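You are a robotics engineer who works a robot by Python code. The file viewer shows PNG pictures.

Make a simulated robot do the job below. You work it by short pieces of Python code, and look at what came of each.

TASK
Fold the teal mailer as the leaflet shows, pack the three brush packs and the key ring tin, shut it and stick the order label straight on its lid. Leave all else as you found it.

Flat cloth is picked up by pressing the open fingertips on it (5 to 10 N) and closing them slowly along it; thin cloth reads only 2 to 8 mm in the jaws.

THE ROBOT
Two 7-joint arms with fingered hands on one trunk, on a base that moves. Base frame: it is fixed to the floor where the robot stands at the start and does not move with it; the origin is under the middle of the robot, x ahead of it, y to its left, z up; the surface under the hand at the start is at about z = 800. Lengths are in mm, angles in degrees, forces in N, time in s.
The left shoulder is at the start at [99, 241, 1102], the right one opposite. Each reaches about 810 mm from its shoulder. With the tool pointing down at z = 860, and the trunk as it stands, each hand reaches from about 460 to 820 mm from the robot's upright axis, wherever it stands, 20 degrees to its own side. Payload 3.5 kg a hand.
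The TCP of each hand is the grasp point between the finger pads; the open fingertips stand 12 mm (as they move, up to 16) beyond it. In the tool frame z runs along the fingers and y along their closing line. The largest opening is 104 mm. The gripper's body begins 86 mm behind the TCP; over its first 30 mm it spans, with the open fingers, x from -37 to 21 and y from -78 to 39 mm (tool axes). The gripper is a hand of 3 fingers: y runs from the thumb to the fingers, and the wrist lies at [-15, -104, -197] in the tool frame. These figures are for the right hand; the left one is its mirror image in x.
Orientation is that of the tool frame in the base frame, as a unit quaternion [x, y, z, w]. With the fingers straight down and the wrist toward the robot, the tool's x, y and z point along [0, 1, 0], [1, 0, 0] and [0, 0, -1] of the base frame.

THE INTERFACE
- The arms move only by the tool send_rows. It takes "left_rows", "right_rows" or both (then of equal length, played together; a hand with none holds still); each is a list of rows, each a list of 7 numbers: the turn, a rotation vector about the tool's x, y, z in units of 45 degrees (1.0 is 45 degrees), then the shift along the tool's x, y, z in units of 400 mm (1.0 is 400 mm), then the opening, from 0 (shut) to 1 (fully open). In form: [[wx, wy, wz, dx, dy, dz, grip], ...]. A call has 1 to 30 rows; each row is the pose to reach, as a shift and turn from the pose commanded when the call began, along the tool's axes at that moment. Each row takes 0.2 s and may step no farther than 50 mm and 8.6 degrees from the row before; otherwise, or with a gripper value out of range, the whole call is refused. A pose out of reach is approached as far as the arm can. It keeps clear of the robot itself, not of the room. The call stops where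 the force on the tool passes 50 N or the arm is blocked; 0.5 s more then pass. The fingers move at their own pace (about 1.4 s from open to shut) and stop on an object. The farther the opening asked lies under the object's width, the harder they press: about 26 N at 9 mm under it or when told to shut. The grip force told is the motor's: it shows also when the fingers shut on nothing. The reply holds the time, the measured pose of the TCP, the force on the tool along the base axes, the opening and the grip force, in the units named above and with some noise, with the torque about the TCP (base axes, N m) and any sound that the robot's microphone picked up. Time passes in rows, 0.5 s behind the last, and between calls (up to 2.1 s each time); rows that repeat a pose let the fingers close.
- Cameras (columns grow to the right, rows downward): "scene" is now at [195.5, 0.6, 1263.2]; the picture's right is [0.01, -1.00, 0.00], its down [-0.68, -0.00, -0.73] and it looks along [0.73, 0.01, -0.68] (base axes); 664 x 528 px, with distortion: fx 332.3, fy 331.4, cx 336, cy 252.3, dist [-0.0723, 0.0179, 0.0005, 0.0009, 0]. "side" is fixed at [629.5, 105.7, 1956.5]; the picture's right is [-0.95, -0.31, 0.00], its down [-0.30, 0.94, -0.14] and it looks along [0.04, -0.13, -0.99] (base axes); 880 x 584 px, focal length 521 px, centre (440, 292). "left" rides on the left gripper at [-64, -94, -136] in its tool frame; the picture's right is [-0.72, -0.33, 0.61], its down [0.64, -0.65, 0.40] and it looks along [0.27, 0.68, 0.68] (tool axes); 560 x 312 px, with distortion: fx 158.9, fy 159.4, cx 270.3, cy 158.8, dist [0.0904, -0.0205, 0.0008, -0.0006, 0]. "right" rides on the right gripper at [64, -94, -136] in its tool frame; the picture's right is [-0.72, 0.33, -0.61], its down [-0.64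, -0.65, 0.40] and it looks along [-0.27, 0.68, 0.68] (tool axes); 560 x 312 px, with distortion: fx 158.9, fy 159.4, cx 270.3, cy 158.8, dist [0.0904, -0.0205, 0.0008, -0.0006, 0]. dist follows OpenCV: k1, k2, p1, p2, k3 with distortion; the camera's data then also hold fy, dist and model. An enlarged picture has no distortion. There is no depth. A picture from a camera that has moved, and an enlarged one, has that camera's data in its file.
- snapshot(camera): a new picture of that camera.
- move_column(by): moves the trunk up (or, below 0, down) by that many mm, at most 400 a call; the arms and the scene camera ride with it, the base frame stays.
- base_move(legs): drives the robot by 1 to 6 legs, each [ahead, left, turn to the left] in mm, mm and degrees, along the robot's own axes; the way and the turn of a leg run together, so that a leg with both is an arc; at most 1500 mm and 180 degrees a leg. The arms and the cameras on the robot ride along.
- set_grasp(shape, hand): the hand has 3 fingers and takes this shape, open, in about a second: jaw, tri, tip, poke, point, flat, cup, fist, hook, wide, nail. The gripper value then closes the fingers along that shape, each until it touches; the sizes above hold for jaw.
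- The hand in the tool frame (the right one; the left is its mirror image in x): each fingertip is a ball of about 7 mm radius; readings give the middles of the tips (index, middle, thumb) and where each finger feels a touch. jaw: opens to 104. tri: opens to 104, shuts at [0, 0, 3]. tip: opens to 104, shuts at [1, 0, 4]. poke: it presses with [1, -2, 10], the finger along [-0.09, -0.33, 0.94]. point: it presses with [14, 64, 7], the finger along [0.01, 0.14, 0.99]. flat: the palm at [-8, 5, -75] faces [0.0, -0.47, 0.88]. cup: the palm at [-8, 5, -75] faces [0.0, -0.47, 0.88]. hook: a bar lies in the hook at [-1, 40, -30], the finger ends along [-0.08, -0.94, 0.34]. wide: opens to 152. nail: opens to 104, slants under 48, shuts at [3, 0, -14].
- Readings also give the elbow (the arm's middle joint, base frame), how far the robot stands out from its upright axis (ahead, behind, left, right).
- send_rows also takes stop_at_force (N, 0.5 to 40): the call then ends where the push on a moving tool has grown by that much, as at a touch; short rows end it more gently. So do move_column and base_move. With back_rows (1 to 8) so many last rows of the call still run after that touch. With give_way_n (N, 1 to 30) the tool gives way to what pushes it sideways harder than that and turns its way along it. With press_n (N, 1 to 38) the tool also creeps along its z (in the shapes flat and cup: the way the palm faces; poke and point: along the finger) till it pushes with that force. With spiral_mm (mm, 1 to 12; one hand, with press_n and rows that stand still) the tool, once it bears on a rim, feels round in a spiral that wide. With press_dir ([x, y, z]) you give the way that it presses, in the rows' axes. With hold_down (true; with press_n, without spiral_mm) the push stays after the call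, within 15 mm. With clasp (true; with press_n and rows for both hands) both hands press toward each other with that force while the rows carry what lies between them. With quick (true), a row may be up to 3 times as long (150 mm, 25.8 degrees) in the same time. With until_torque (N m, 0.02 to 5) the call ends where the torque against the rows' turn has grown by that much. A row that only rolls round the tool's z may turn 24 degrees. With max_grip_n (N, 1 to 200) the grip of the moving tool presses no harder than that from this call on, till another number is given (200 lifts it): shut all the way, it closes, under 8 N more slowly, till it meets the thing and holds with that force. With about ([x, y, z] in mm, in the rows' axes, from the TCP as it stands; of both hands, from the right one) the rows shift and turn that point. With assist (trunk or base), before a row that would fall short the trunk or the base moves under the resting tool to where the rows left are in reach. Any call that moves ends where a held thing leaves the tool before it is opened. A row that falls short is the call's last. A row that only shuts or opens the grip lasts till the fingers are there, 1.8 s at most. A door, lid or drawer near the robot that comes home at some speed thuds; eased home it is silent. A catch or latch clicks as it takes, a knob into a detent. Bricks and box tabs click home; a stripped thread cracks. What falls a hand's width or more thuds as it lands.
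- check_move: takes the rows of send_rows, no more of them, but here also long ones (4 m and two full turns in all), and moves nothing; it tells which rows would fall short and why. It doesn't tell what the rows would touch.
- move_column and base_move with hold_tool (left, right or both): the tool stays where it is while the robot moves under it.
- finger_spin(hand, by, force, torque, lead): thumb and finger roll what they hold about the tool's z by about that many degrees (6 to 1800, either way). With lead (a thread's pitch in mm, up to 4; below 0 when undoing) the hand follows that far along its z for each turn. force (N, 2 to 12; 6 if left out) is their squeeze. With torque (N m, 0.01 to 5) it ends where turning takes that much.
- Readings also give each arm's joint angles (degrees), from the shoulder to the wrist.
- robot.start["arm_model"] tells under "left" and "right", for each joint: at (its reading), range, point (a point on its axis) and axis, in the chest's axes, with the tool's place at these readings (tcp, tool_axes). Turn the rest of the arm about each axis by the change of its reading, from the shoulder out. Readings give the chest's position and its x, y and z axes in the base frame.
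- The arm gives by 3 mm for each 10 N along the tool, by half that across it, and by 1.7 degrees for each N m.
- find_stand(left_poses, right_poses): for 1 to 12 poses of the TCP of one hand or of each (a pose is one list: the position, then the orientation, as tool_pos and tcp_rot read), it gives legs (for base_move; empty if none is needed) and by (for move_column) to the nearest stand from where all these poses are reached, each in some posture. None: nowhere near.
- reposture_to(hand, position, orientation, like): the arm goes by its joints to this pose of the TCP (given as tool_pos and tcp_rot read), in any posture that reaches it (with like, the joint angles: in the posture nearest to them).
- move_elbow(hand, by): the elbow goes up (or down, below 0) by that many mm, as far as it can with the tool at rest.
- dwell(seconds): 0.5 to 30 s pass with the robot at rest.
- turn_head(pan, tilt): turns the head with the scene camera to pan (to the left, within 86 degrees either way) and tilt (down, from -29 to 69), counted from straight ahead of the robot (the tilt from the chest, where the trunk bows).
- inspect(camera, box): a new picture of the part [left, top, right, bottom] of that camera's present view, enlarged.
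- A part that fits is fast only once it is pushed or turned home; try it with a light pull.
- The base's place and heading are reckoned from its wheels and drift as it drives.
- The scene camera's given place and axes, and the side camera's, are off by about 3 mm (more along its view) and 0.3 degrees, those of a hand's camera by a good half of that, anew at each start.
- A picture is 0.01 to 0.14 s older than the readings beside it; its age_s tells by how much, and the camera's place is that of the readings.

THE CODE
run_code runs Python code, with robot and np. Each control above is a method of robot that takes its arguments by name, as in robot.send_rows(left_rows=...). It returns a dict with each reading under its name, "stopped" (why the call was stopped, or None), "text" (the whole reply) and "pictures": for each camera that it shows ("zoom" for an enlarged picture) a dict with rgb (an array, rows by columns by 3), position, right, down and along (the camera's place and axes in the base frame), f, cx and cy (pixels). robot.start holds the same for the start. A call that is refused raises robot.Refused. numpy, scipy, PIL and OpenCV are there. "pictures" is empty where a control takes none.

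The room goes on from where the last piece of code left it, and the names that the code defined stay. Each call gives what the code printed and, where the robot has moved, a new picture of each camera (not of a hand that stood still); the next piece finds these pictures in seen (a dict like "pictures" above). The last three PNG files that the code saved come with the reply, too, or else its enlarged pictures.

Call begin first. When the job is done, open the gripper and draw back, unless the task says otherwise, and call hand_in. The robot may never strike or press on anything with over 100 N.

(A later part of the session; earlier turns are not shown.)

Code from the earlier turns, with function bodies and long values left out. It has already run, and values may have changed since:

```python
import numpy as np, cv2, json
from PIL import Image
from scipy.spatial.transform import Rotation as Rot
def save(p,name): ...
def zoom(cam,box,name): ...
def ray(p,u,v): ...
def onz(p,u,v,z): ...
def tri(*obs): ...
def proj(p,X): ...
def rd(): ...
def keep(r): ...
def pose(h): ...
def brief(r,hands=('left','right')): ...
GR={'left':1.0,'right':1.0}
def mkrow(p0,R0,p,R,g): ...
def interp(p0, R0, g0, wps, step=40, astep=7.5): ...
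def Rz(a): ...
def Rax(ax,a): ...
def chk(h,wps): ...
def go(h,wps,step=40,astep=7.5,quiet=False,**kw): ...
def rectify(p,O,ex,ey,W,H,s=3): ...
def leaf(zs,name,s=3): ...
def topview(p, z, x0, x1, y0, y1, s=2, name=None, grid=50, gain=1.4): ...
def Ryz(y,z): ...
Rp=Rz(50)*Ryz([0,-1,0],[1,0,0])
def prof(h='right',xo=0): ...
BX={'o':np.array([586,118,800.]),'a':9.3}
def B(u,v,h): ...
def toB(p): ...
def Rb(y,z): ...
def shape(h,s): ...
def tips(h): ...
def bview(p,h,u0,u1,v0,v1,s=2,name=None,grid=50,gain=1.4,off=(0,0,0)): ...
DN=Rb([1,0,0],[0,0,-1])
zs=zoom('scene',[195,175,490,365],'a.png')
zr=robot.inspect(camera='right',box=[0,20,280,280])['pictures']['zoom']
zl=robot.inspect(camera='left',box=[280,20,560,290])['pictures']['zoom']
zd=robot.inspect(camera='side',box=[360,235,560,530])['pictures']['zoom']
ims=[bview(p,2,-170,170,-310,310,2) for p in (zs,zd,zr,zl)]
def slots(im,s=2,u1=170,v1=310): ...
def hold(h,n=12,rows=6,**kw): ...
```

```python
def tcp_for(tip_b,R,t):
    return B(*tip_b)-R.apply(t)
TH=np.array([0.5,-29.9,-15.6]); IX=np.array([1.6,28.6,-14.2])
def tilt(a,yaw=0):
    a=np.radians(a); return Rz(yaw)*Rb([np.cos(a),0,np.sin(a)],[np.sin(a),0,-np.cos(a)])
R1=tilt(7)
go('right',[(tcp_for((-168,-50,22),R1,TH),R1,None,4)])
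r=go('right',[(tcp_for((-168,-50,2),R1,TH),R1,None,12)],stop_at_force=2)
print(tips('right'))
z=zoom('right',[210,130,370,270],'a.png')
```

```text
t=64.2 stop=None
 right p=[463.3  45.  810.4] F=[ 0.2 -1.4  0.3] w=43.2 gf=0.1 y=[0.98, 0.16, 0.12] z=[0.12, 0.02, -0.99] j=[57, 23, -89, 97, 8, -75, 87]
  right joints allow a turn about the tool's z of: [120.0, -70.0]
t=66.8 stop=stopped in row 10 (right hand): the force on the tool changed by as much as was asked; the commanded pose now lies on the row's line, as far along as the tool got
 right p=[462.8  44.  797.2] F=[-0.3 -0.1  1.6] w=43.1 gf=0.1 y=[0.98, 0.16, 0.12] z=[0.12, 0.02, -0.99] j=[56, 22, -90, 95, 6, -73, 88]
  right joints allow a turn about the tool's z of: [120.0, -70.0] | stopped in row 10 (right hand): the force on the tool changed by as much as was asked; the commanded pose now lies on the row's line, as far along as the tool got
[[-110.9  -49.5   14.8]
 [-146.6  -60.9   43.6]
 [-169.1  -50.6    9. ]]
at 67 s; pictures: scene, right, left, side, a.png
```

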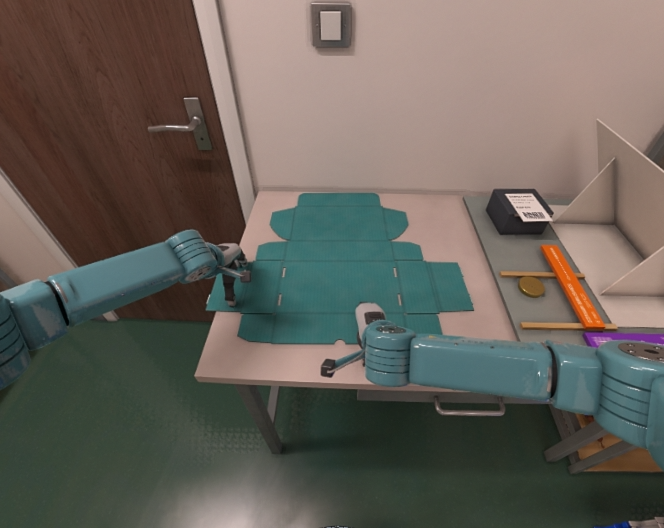

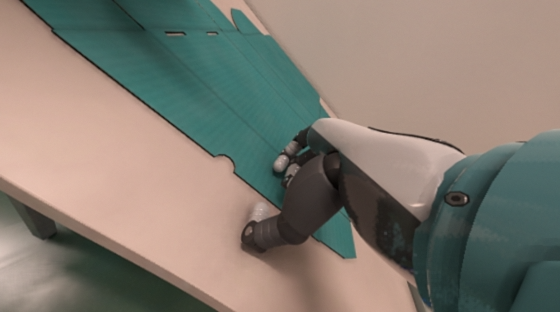

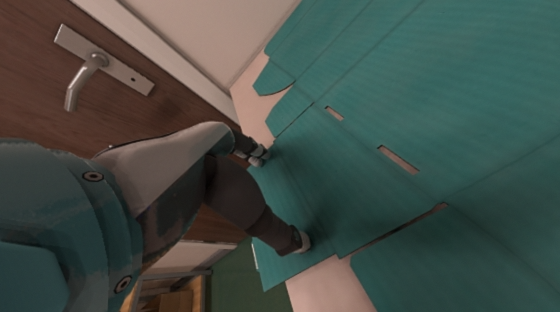

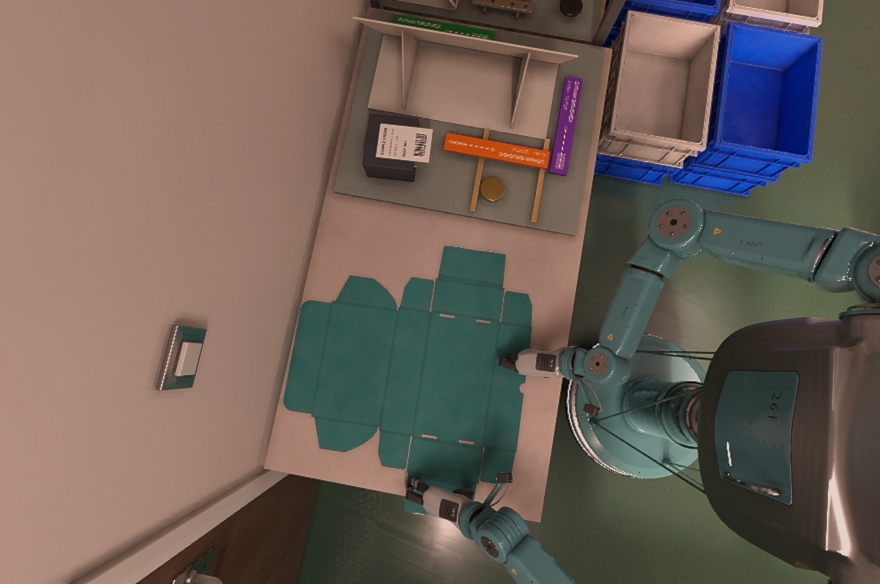

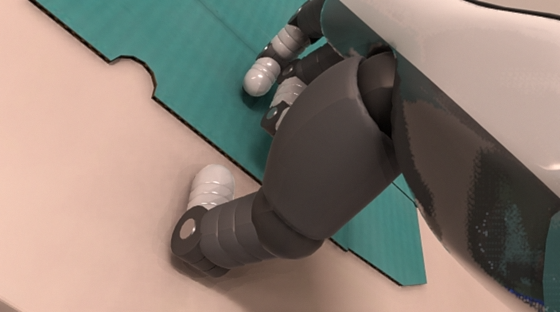

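```python
brief(rd()); print(tips('left'))
def rel(h,d,n=1,g=None,**kw):
    # shift in box axes from the commanded pose
    p,R=pose(h); dd=R.inv().apply(Rz(BX['a']).apply(d))/400
    if g is not None: GR[h]=g
    rows=[[0,0,0]+[float(x) for x in dd*(i+1)/n]+[GR[h]] for i in range(n)]
    r=keep(robot.send_rows(**{h+'_rows':rows},**kw)); return r
def down_dir(h):
    return [float(x) for x in pose(h)[1].inv().apply([0,0,-1])]
for i in range(3):
    r=rel('right',[7,0,0],4,press_n=3,press_dir=down_dir('right')); brief(r,('right',)); print(tips('right')[[0,2]])
z=zoom('right',[210,130,370,270],'a.png')
```

```text
t=66.8 stop=stopped in row 10 (right hand): the force on the tool changed by as much as was asked; the commanded pose now lies on the row's line, as far along as the tool got
 left p=[554.2 344.6 812.6] F=[-2.9  1.6 13. ] w=93.0 gf=0.0 y=[0.99, 0.16, 0.02] z=[0.02, 0.01, -1.0] j=[67, 32, -85, 67, 38, -44, 56]
 right p=[462.8  44.  797.2] F=[-0.3 -0.1  1.6] w=43.1 gf=0.1 y=[0.98, 0.16, 0.12] z=[0.12, 0.02, -0.99] j=[56, 22, -90, 95, 6, -73, 88]
  right joints allow a turn about the tool's z of: [120.0, -70.0] | stopped in row 10 (right hand): the force on the tool changed by as much as was asked; the commanded pose now lies on the row's line, as far along as the tool got
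[[ 58.8 225.3  10.6]
 [ 61.6 242.4  10.5]
 [-55.1 231.2  10.4]]
t=70.3 stop=None
 right p=[469.2  46.2 796.7] F=[-0.8 -0.1  3.1] w=43.7 gf=0.2 y=[0.98, 0.16, 0.12] z=[0.12, 0.02, -0.99] j=[56, 22, -89, 94, 7, -72, 87]
  right joints allow a turn about the tool's z of: [110.0, -70.0]
[[-104.2  -48.5   14.3]
 [-162.4  -49.4    8.5]]
t=71.7 stop=None
 right p=[477.6  46.6 796.6] F=[-1.2  0.6  3.4] w=43.7 gf=0.1 y=[0.98, 0.16, 0.12] z=[0.12, 0.02, -0.99] j=[56, 22, -89, 92, 7, -71, 86]
  right joints allow a turn about the tool's z of: [100.0, -70.0]
[[ -95.8  -49.4   14.1]
 [-154.1  -50.4    8.5]]
t=73.0 stop=None
 right p=[481.3  48.1 796.5] F=[-2.9 -1.5  3.2] w=43.3 gf=0.0 y=[0.98, 0.16, 0.12] z=[0.12, 0.02, -0.99] j=[56, 21, -88, 91, 8, -70, 86]
  right joints allow a turn about the tool's z of: [100.0, -60.0]
[[ -91.9  -48.4   14. ]
 [-150.3  -50.1    8.5]]
at 73 s; pictures: scene, right, side, a.png
```

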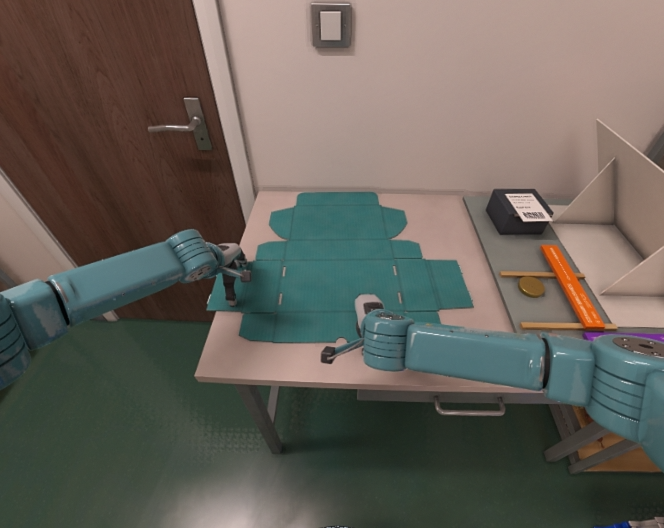

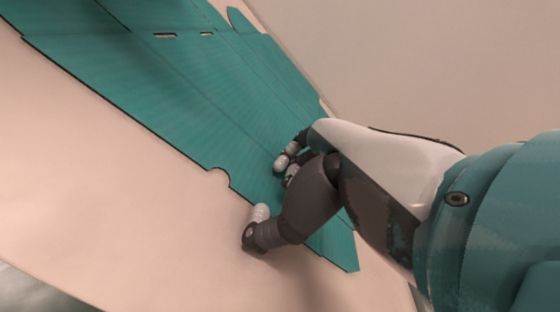

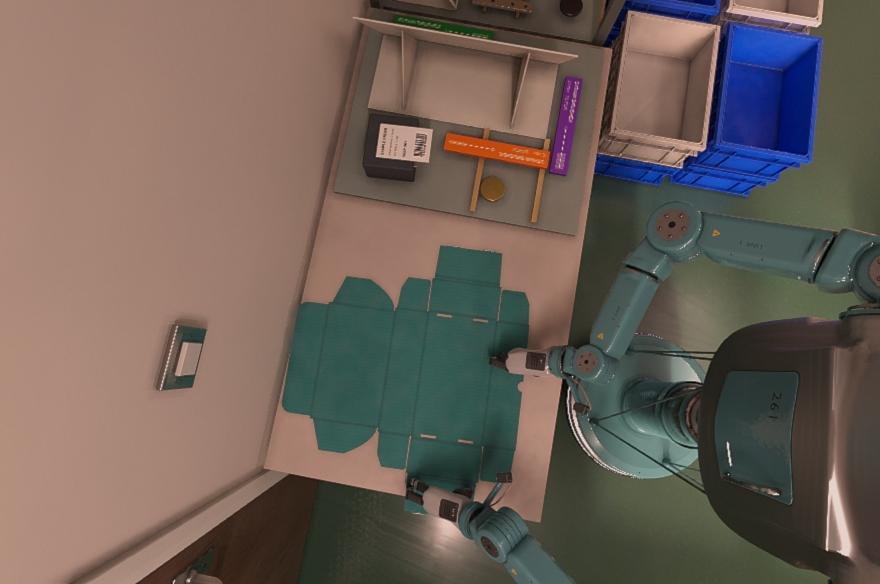

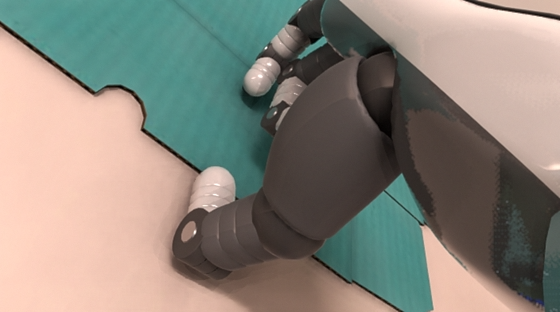

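```python
r=rel('right',[0.5,0,8],4); brief(r,('right',)); print(tips('right')[[0,2]])
z=zoom('right',[210,130,370,270],'a.png')
z=zoom('scene',[225,290,455,360],'b.png')
```

```text
t=76.5 stop=None
 right p=[484.4  47.4 804.1] F=[-0.5 -0.2 -0.2] w=43.8 gf=0.1 y=[0.98, 0.16, 0.12] z=[0.12, 0.02, -0.99] j=[57, 21, -88, 92, 8, -71, 85]
  right joints allow a turn about the tool's z of: [100.0, -60.0]
[[ -89.   -49.7   21.7]
 [-146.8  -50.    15.6]]
at 77 s; pictures: scene, right, side, a.png, b.png
```

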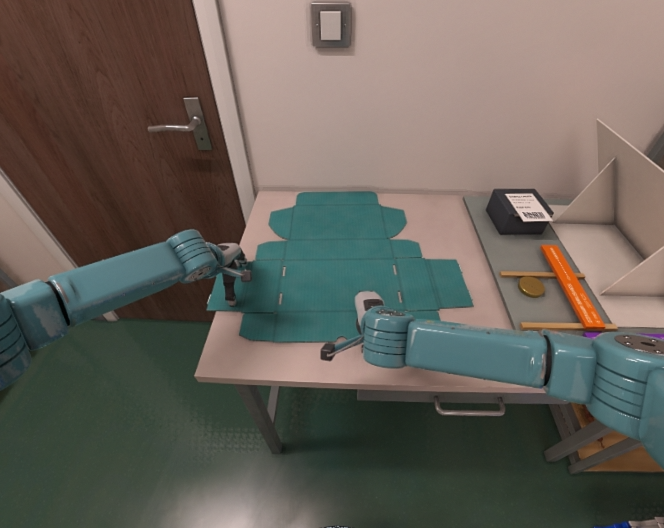

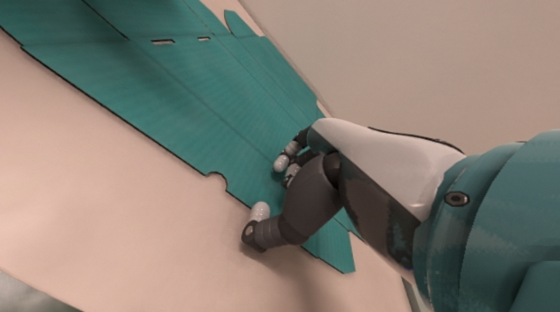

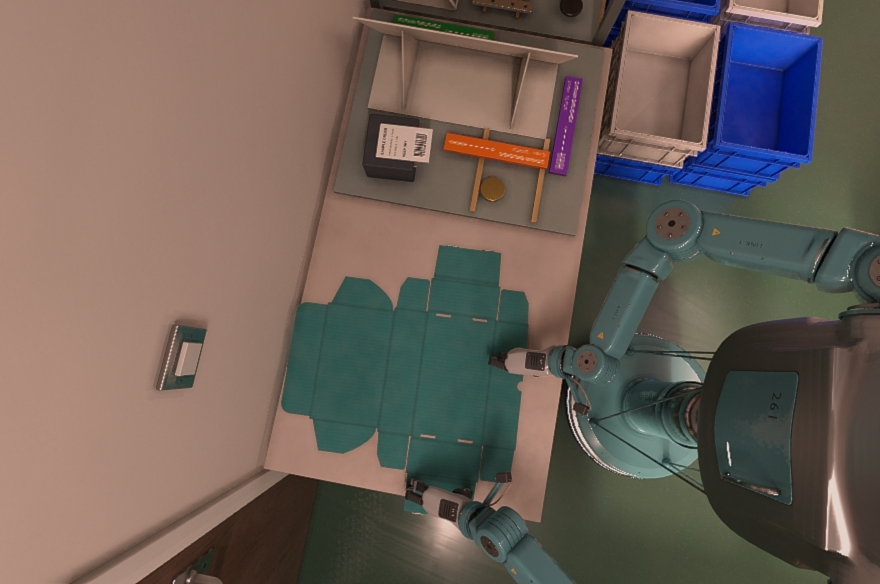

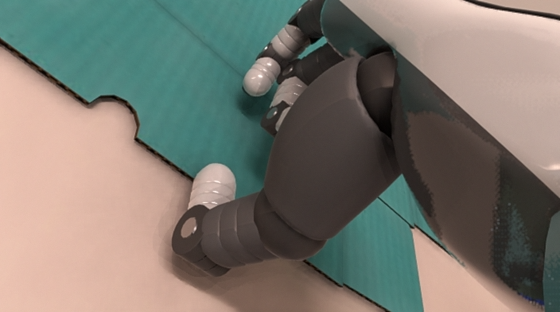

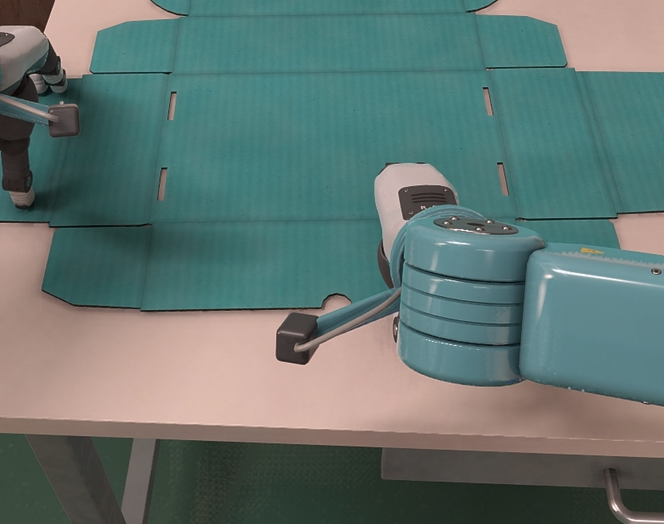

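```python
def arc_pts(hu,hh,rad,angs,v,off,sgn=-1):
    return [(hu+sgn*rad*np.cos(np.radians(a))+off[0],v,hh+rad*np.sin(np.radians(a))+off[1]) for a in angs]
pts=arc_pts(-70.5,2.5,71.5,range(10,60,5),-50,(-5,6.5))
r=go('right',[(tcp_for(p,R1,TH),R1,None,2) for p in pts]); print(tips('right')[[0,2]])
z=zoom('right',[180,100,400,290],'a.png')
z=zoom('scene',[225,290,455,360],'b.png')
```

```text
t=83.5 stop=None
 right p=[514.6  54.5 855.2] F=[ 0.6 -0.3 -0.1] w=43.8 gf=0.1 y=[0.98, 0.16, 0.12] z=[0.12, 0.02, -0.99] j=[63, 21, -85, 93, 16, -73, 80]
  right joints allow a turn about the tool's z of: [100.0, -60.0]
[[ -58.1  -47.5   72.8]
 [-115.9  -47.9   66.7]]
at 84 s; pictures: scene, right, side, a.png, b.png
```

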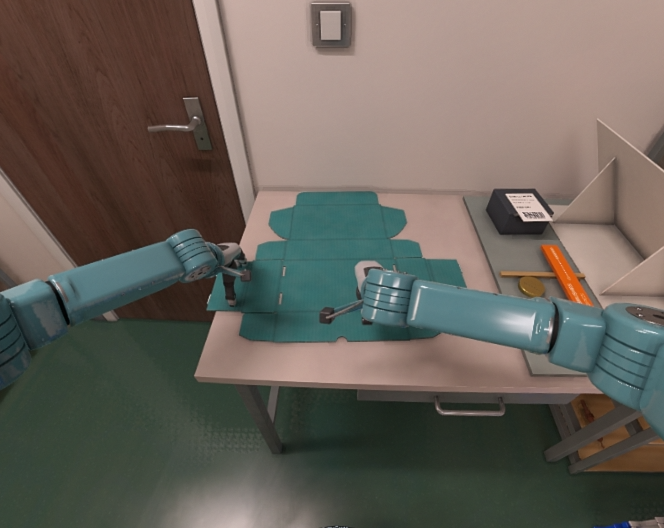

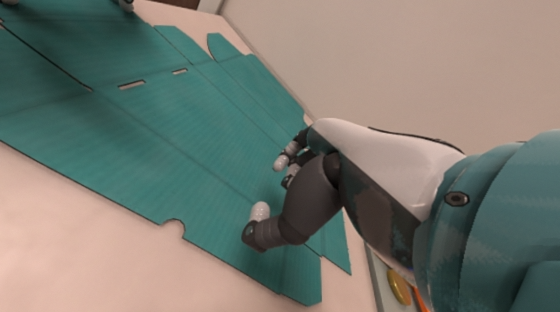

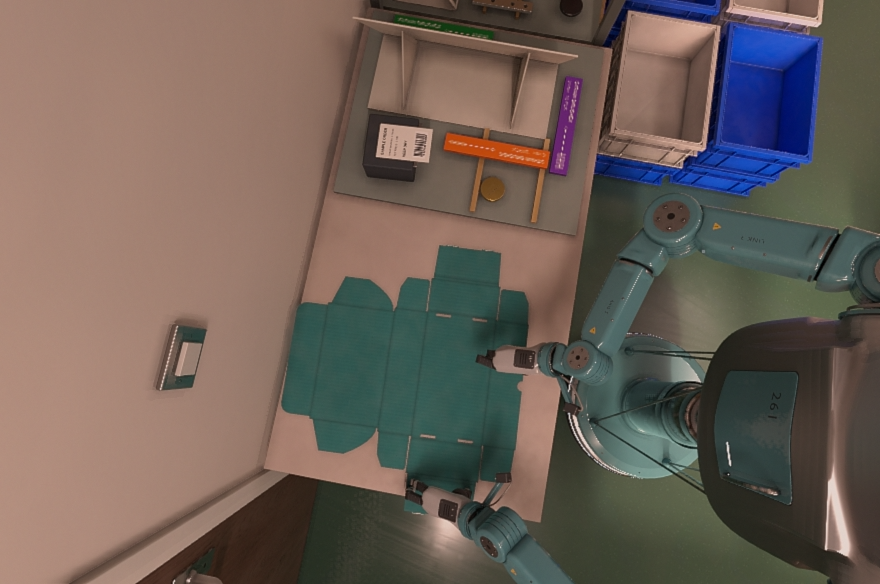

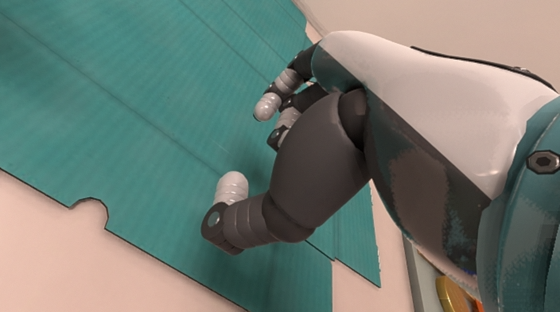

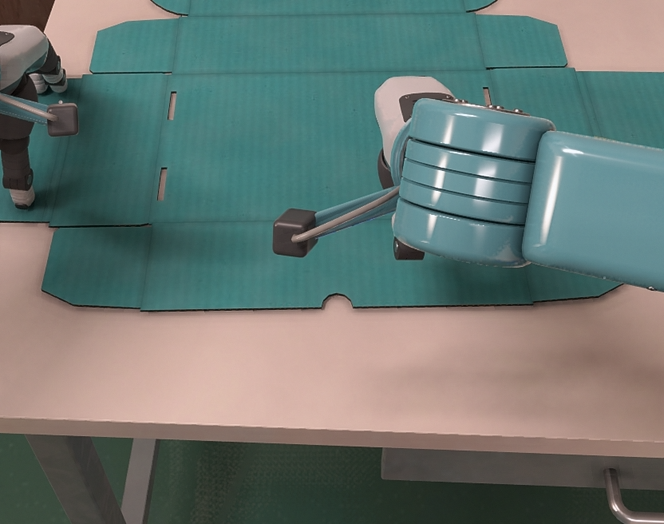

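```python
go('right',[(B(-60,-100,250),DN,None),([630,-20,1250],Rp,None)])
p,R=pose('right'); M=R.as_matrix()
c=proj(seen['side'],p+R.apply([0,0,-20]))[0]
z=robot.inspect(camera='side',box=[int(c[0]-70),int(c[1]-47),int(c[0]+70),int(c[1]+47)])['pictures']['zoom']
im,m=rectify(z,p+R.apply([0,-75,-60]),M[:,1],M[:,2],130,75,9)
im=np.clip(im.astype(float)*1.5,0,255).astype(np.uint8)
for y in range(-70,60,10):
    for zz in range(-50,20,10): cv2.drawMarker(im,(int((y+75)*9),int((zz+60)*9)),(255,255,0) if (y or zz) else (255,0,0),0,8)
Image.fromarray(im).save('a.png'); print(rd()['right_fingertips'])
```

```text
t=90.7 stop=None
 right p=[ 631.   -20.9 1250.5] F=[-0.2 -1.3 -0.1] w=43.9 gf=0.2 y=[0.77, -0.64, 0.0] z=[0.64, 0.77, -0.01] j=[55, 29, -36, 112, -2, -61, 135]
  right joints allow a turn about the tool's z of: [120.0, -60.0]
[[1.6, 28.6, -14.2], [-9.8, -3.3, -47.2], [1.2, -29.5, -15.3]]
at 91 s; pictures: scene, right, side, a.png
```

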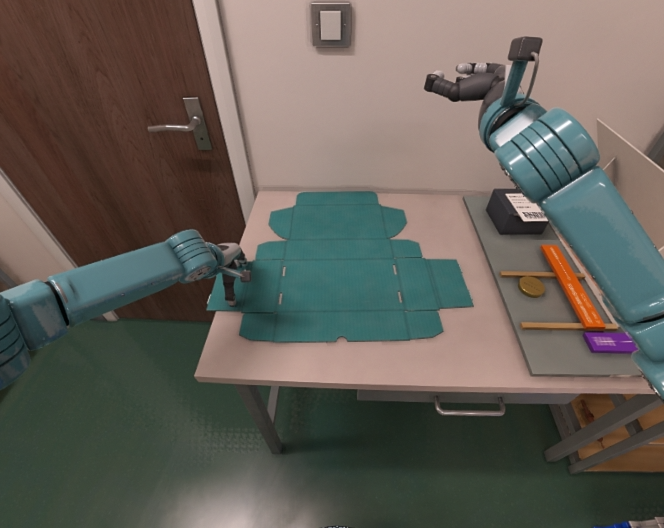

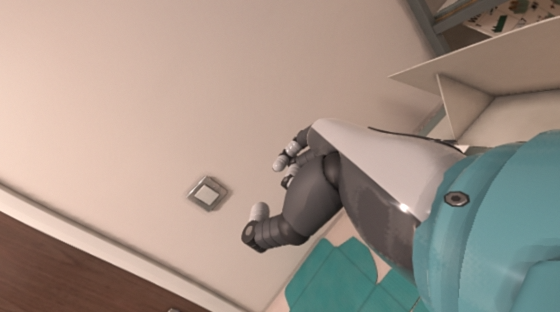

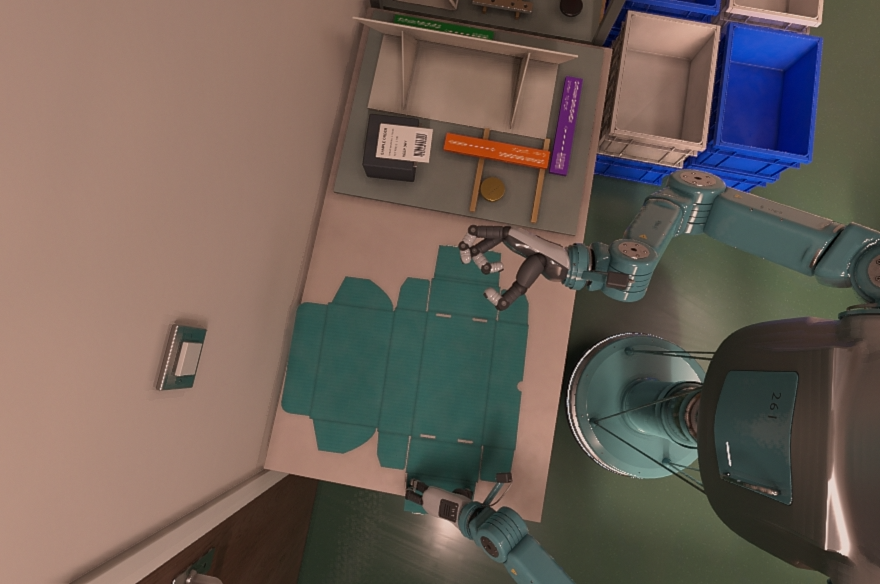

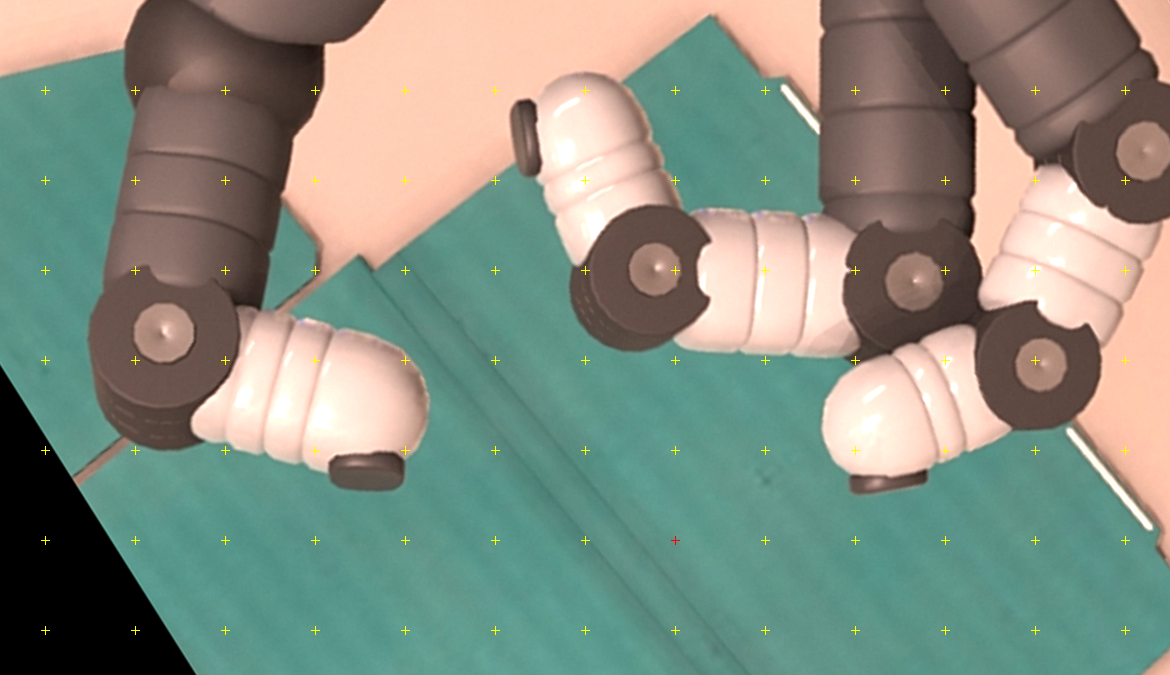

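```python
r=rel('left',[0,0,30],2)
go('left',[(B(-40,330,220),DN,None)])
shape('right','jaw')
go('right',[(B(-20,-60,250),DN,None),(B(60,0,120),DN,None),(B(60,0,30),DN,None)])
r=go('right',[(B(60,0,5),DN,None,8)],stop_at_force=2,quiet=True)
r=rel('right',[0,0,0],4,press_n=6); brief(r,('right',))
r=rel('right',[-40,50,0],8,press_n=6); brief(r,('right',)); print(tips('right'))
```

```text
t=95.6 stop=None
 left p=[ 500.8  432.9 1021.7] F=[-0.2  1.3  0.1] w=98.9 gf=0.2 y=[0.99, 0.16, -0.0] z=[-0.0, -0.0, -1.0] j=[83, 57, -76, 94, 60, -65, 40]
  left joints allow a turn about the tool's z of: [90.0, -120.0]
t=101.3 stop=None
 right p=[647.5 125.1 909.5] F=[-0.5  0.2 -0.4] w=103.5 gf=0.0 y=[0.99, 0.16, -0.0] z=[0.0, -0.01, -1.0] j=[80, -15, -76, 16, 45, -50, 41]
  right hand out of reach, approached as far as the arm can: row 20 (row 20: the arm is stretched; short by 21.0 mm and 0.0 degrees) | right joints allow a turn about the tool's z of: [0.0, -20.0]
t=102.9 stop=None
 right p=[645.6 122.2 894.3] F=[-0.7 -0.4  0.6] w=103.5 gf=0.1 y=[0.99, 0.16, 0.0] z=[0.0, -0.0, -1.0] j=[79, -17, -74, 12, 43, -47, 40]
  right hand out of reach, approached as far as the arm can: row 3 (row 3: the arm is stretched; short by 0.0 mm and 0.0 degrees) | right joints allow a turn about the tool's z of: [0.0, -20.0]
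t=103.9 stop=None
 right p=[634.8 133.  889.5] F=[ 1.2 -0.1 -0.8] w=103.5 gf=0.0 y=[0.99, 0.16, -0.0] z=[0.0, -0.01, -1.0] j=[78, -18, -74, 12, 41, -47, 42]
  right hand out of reach, approached as far as the arm can: row 2 (row 2: joint 2, 4 at its end (1 is at the shoulder); short by 1.0 mm and 0.0 degrees) | right joints allow a turn about the tool's z of: [0.0, 0.0]
[[105.8  14.9  87. ]
 [105.8  -2.1  85.4]
 [-12.9   8.7  86.2]]
at 104 s; pictures: scene, right, left, side
```

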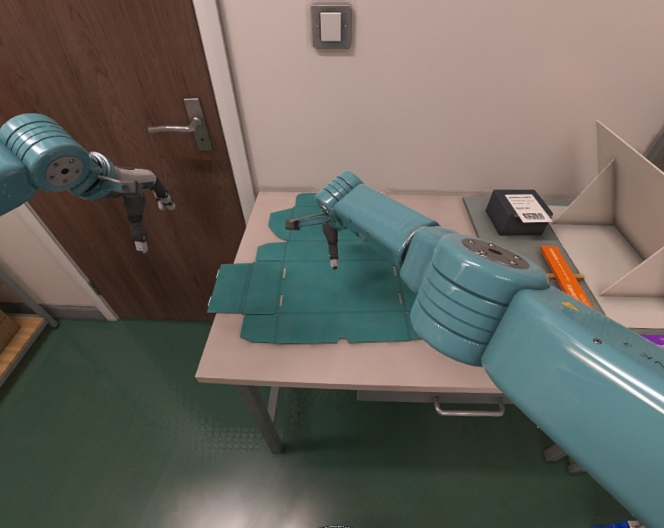

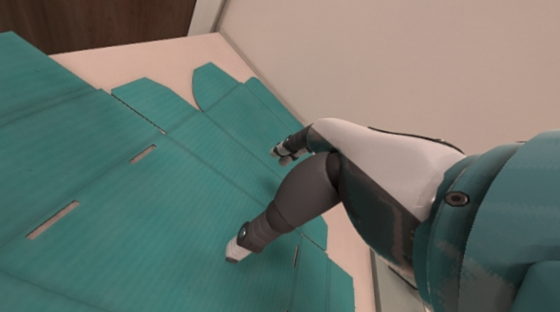

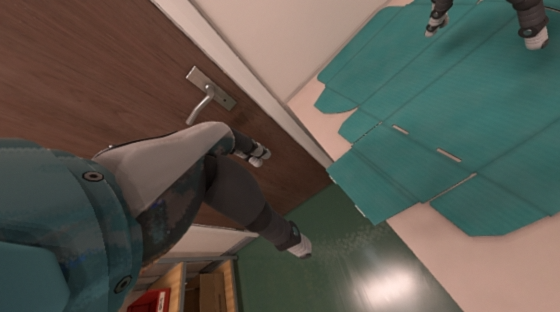

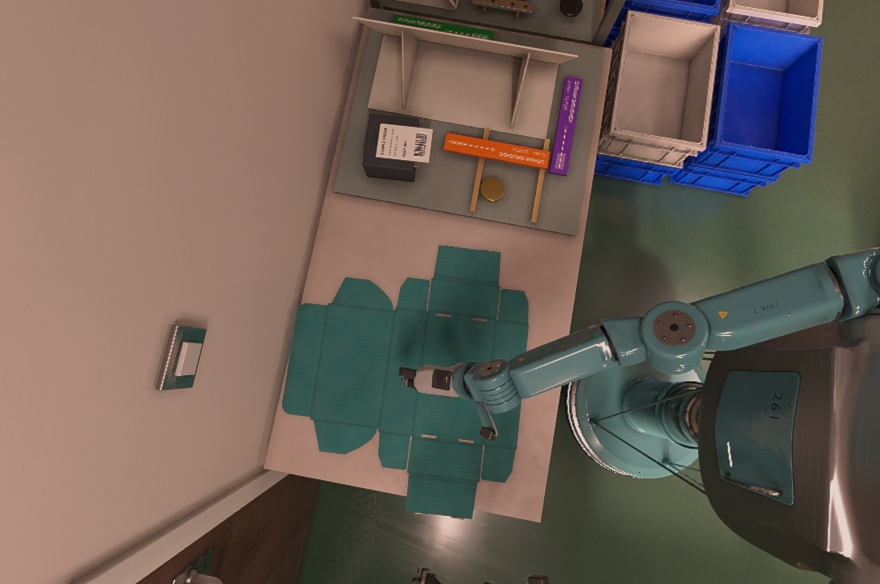

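```python
AM=robot.start['arm_model']
def chest():
    r=rd(); return np.array(r['chest position'],float), np.array(r['chest axes'],float).T
def fk(h,q,ch=None):
    m=AM[h]; c,A=ch or chest()
    Rm=np.eye(3); t=np.zeros(3); pts=[];axs=[]
    for i in range(7):
        a=np.array(m['axis'][i]);a=a/np.linalg.norm(a);p=np.array(m['point'][i])
        pts.append(c+A@(Rm@p+t)); axs.append(A@Rm@a)
        Ri=Rot.from_rotvec(a*np.radians(q[i]-m['at'][i])).as_matrix()
        t=Rm@(p-Ri@p)+t; Rm=Rm@Ri
    return c+A@(Rm@np.array(m['tcp'])+t), A@Rm@np.array(m['tool_axes']).T, np.array(pts), np.array(axs)
for h in ('left','right'):
    p,Rm,pts,_=fk(h,rd()[h+'_joint angles']); print(p,pose(h)[0],np.degrees((Rot.from_matrix(Rm).inv()*pose(h)[1]).magnitude()),pts[3],rd()[h+'_elbow'])
WR={'right':np.array([-15,-104,-197.]),'left':np.array([15,-104,-197.])}
def reach(h,p,R,ch=None):
    c,A=ch or chest(); s=c+A@np.array([20,240.5 if h=='left' else -240.5,0])
    return np.linalg.norm(p+R.apply(WR[h])-s)
print(reach('right',*pose('right')))
class Short(Exception): pass
_go=go
def go(h,wps,step=40,astep=7.5,quiet=False,**kw):
    p0,R0=pose(h)
    path=interp(p0,R0,GR[h],wps,step,astep)
    d=[reach(h,c[0],c[1]) for c in path]
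    if max(d)>572 and d[0]<572 or d[-1]>572: raise Short('too far: %.0f'%max(d))
    while path:
        ch,path=path[:30],path[30:]
        r=keep(robot.send_rows(**{h+'_rows':[mkrow(p0,R0,*c) for c in ch]},**kw))
        GR[h]=ch[-1][2]
        if 'out of reach' in r['text'] or (r['stopped'] and 'as was asked' not in r['stopped']):
            brief(r,(h,)); raise Short(str(r['stopped']))
        if r['stopped']: break
        p0,R0=ch[-1][0],ch[-1][1]
    if not quiet: brief(r,(h,))
    return r
go('right',[(B(0,-60,200),DN,None)])
r=keep(robot.move_column(by=-110)); brief(r); print(r['chest position'])
print(reach('right',B(50,0,10),DN),reach('left',B(50,0,10),DN),reach('left',B(-70,155,10),DN))
```

```text
[ 502.5  432.8 1018.6] [ 501.7  432.4 1019.8] 0.0883661282801711 [ 136.5  531.3 1205.5] [134.7, 533.8, 1207.1]
[636.9 132.9 889. ] [634.8 133.  889.5] 0.1781137174125336 [ 310.   -46.4 1159.2] [307.8, -44.7, 1158.8]
582.0255352161616
t=106.1 stop=None
 right p=[ 594.5   56.7 1004.3] F=[ 0.2 -0.1  0.6] w=103.5 gf=0.0 y=[0.99, 0.16, -0.0] z=[0.0, -0.01, -1.0] j=[82, 16, -75, 77, 43, -78, 59]
  right joints allow a turn about the tool's z of: [60.0, -80.0]
t=108.1 stop=None
 left p=[500.9 435.2 912.1] F=[ 0.3 -0.7 -0.1] w=98.9 gf=0.0 y=[0.99, 0.16, 0.0] z=[0.0, 0.0, -1.0] j=[64, 56, -44, 103, 51, -77, 36]
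 right p=[596.9  59.3 893.3] F=[-0.3  0.3  0.6] w=103.5 gf=0.0 y=[0.99, 0.16, 0.0] z=[0.0, 0.0, -1.0] j=[68, 10, -47, 87, 21, -93, 45]
[39.7, 33.0, 1131.5]
544.9655833889458 548.5754258357613 389.5258993407082
at 108 s; pictures: scene, right, left, side
```

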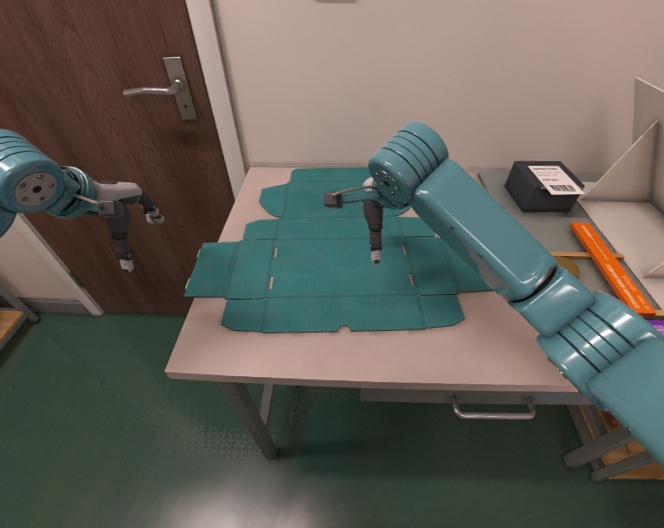

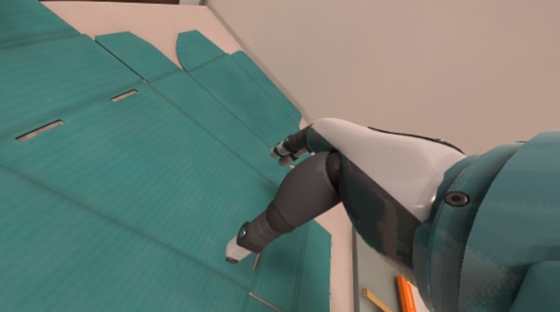

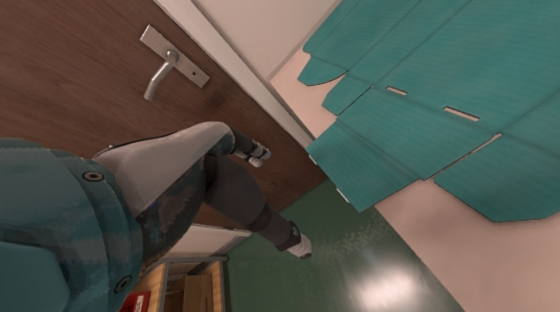

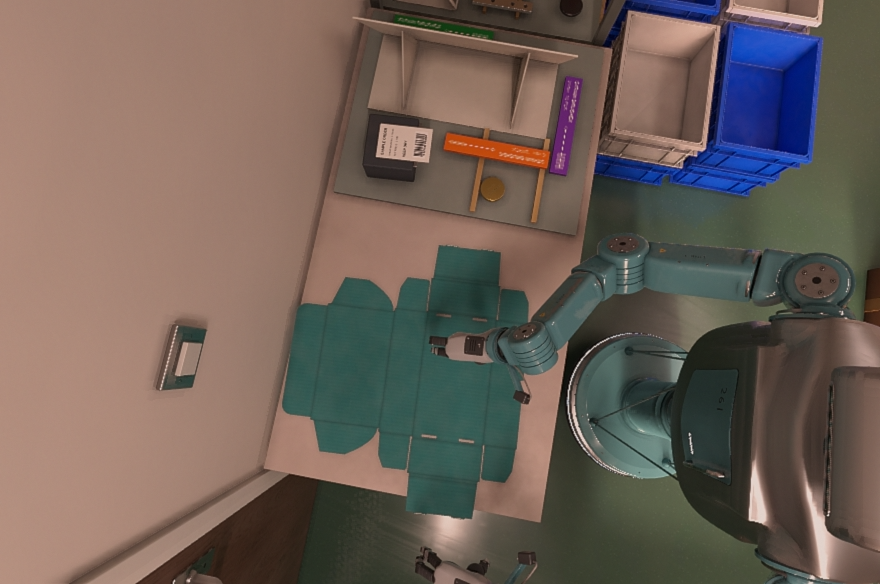

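```python
go('right',[(B(-80,-220,160),DN,None)],quiet=True)
go('left',[(B(0,150,120),DN,1.0),(B(55,5,80),DN,None),(B(55,5,28),DN,None)],quiet=True)
r=go('left',[(B(55,5,5),DN,None,8)],stop_at_force=2)
r=rel('left',[0,0,0],4,press_n=5); brief(r,('left',))
r=rel('left',[-35,40,0],8,press_n=5); brief(r,('left',)); print(tips('left'))
```

```text
t=114.2 stop=stopped in row 6 (left hand): the force on the tool changed by as much as was asked; the commanded pose now lies on the row's line, as far along as the tool got
 left p=[644.9 129.7 814.4] F=[-0.3 -0.3  0.3] w=98.9 gf=0.0 y=[0.99, 0.16, -0.0] z=[-0.0, -0.0, -1.0] j=[79, -2, -70, 50, 31, -67, 54]
  left joints allow a turn about the tool's z of: [50.0, -30.0] | stopped in row 6 (left hand): the force on the tool changed by as much as was asked; the commanded pose now lies on the row's line, as far along as the tool got
t=115.2 stop=None
 left p=[644.2 128.7 814. ] F=[-1.8 -0.5  3.9] w=98.8 gf=0.0 y=[0.99, 0.16, 0.01] z=[0.01, 0.0, -1.0] j=[79, -2, -70, 50, 30, -66, 54]
  left joints allow a turn about the tool's z of: [50.0, -30.0]
t=117.3 stop=None
 left p=[605.4 162.6 812.5] F=[ 0.5 -0.8  5.1] w=98.6 gf=0.1 y=[0.99, 0.16, 0.01] z=[0.01, -0.0, -1.0] j=[74, 10, -69, 72, 28, -74, 58]
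  left joints allow a turn about the tool's z of: [80.0, -60.0]
[[ 79.8  36.9  10. ]
 [ 81.8  53.8  10. ]
 [-36.8  43.7   9.8]]
at 117 s; pictures: scene, right, left, side
```

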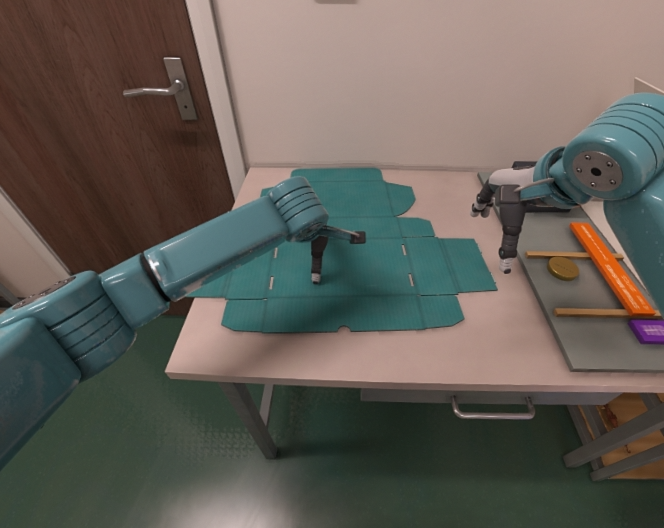

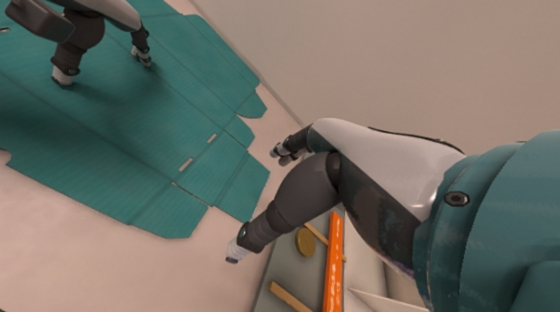

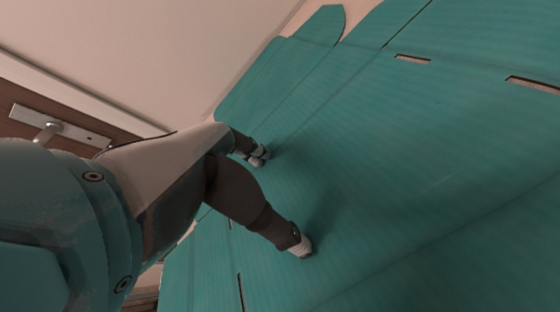

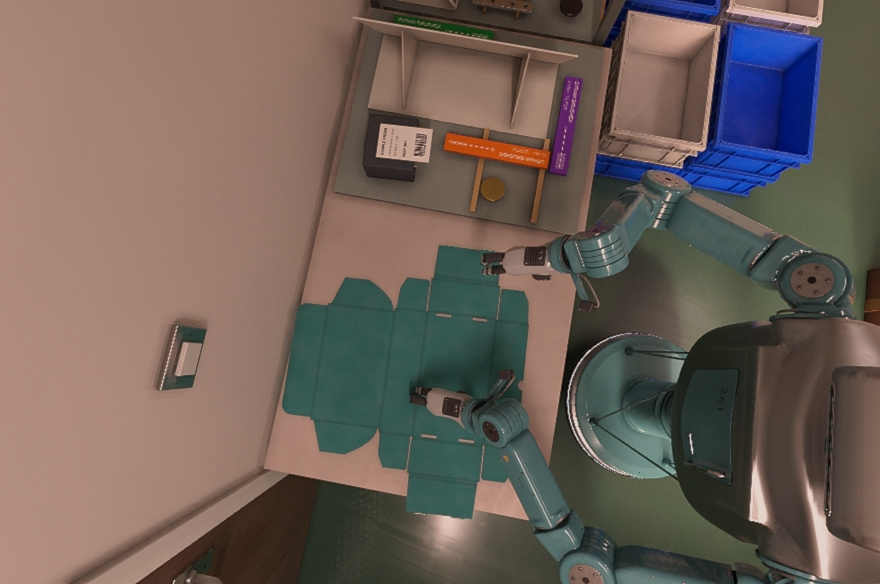

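```python
r=rel('left',[0,0,70],3)
shape('left','flat'); print(rd()['left_fingertips'])
FT=np.mean(np.array(rd()['left_fingertips'])[:2],0)
R2=tilt(15,-15)
go('left',[(tcp_for((60,10,70),R2,FT),R2,None),(tcp_for((60,10,22),R2,FT),R2,None)]); print(tips('left'))
r=go('left',[(tcp_for((60,10,0),R2,FT),R2,None,8)],stop_at_force=2); print(tips('left'))
r=rel('left',[0,0,0],4,press_n=4,press_dir=down_dir('left')); brief(r,('left',))
r=rel('left',[-25,30,0],6,press_n=4,press_dir=down_dir('left')); brief(r,('left',)); print(tips('left'))
```

```text
[[-11.3, 92.6, -19.2], [10.2, 103.2, -15.8], [-49.0, 52.4, -44.8]]
t=120.7 stop=None
 left p=[558.1 147.4 779.2] F=[-1.3 -0.2 -0.4] w=0.0 gf=0.1 y=[0.96, -0.09, 0.26] z=[0.26, -0.03, -0.97] j=[63, 22, -75, 94, 10, -61, 64]
  left joints allow a turn about the tool's z of: [50.0, -120.0]
[[ 52.4   3.1  21.7]
 [ 69.4  21.5  26.3]
 [  3.7 -14.3  39.5]]
t=123.0 stop=stopped in row 8 (left hand): the force on the tool changed by as much as was asked; the commanded pose now lies on the row's line, as far along as the tool got
 left p=[559.3 145.5 762.8] F=[-0.3  0.9  0.6] w=0.0 gf=0.2 y=[0.96, -0.09, 0.26] z=[0.26, -0.03, -0.96] j=[62, 21, -76, 91, 8, -59, 64]
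  left joints allow a turn about the tool's z of: [50.0, -110.0] | stopped in row 8 (left hand): the force on the tool changed by as much as was asked; the commanded pose now lies on the row's line, as far along as the tool got
[[ 53.1   0.4   9.7]
 [ 71.7  18.9   8.9]
 [  4.4 -16.3  23.2]]
t=124.3 stop=None
 left p=[558.6 143.1 760. ] F=[ 0.2 -1.1  2.7] w=0.0 gf=0.0 y=[0.96, -0.09, 0.27] z=[0.26, -0.03, -0.96] j=[61, 21, -76, 91, 7, -58, 65]
  left joints allow a turn about the tool's z of: [50.0, -110.0]
t=126.0 stop=None
 left p=[529.  170.5 758.9] F=[ 0.4 -0.4  5. ] w=96.2 gf=0.0 y=[0.96, -0.1, 0.27] z=[0.27, -0.03, -0.96] j=[58, 28, -75, 99, 6, -60, 66]
  left joints allow a turn about the tool's z of: [50.0, -150.0]
[[ 28.3  30.4   9.3]
 [ 45.1  47.8   8.1]
 [-22.2  13.   19.5]]
at 126 s; pictures: scene, left, side
```

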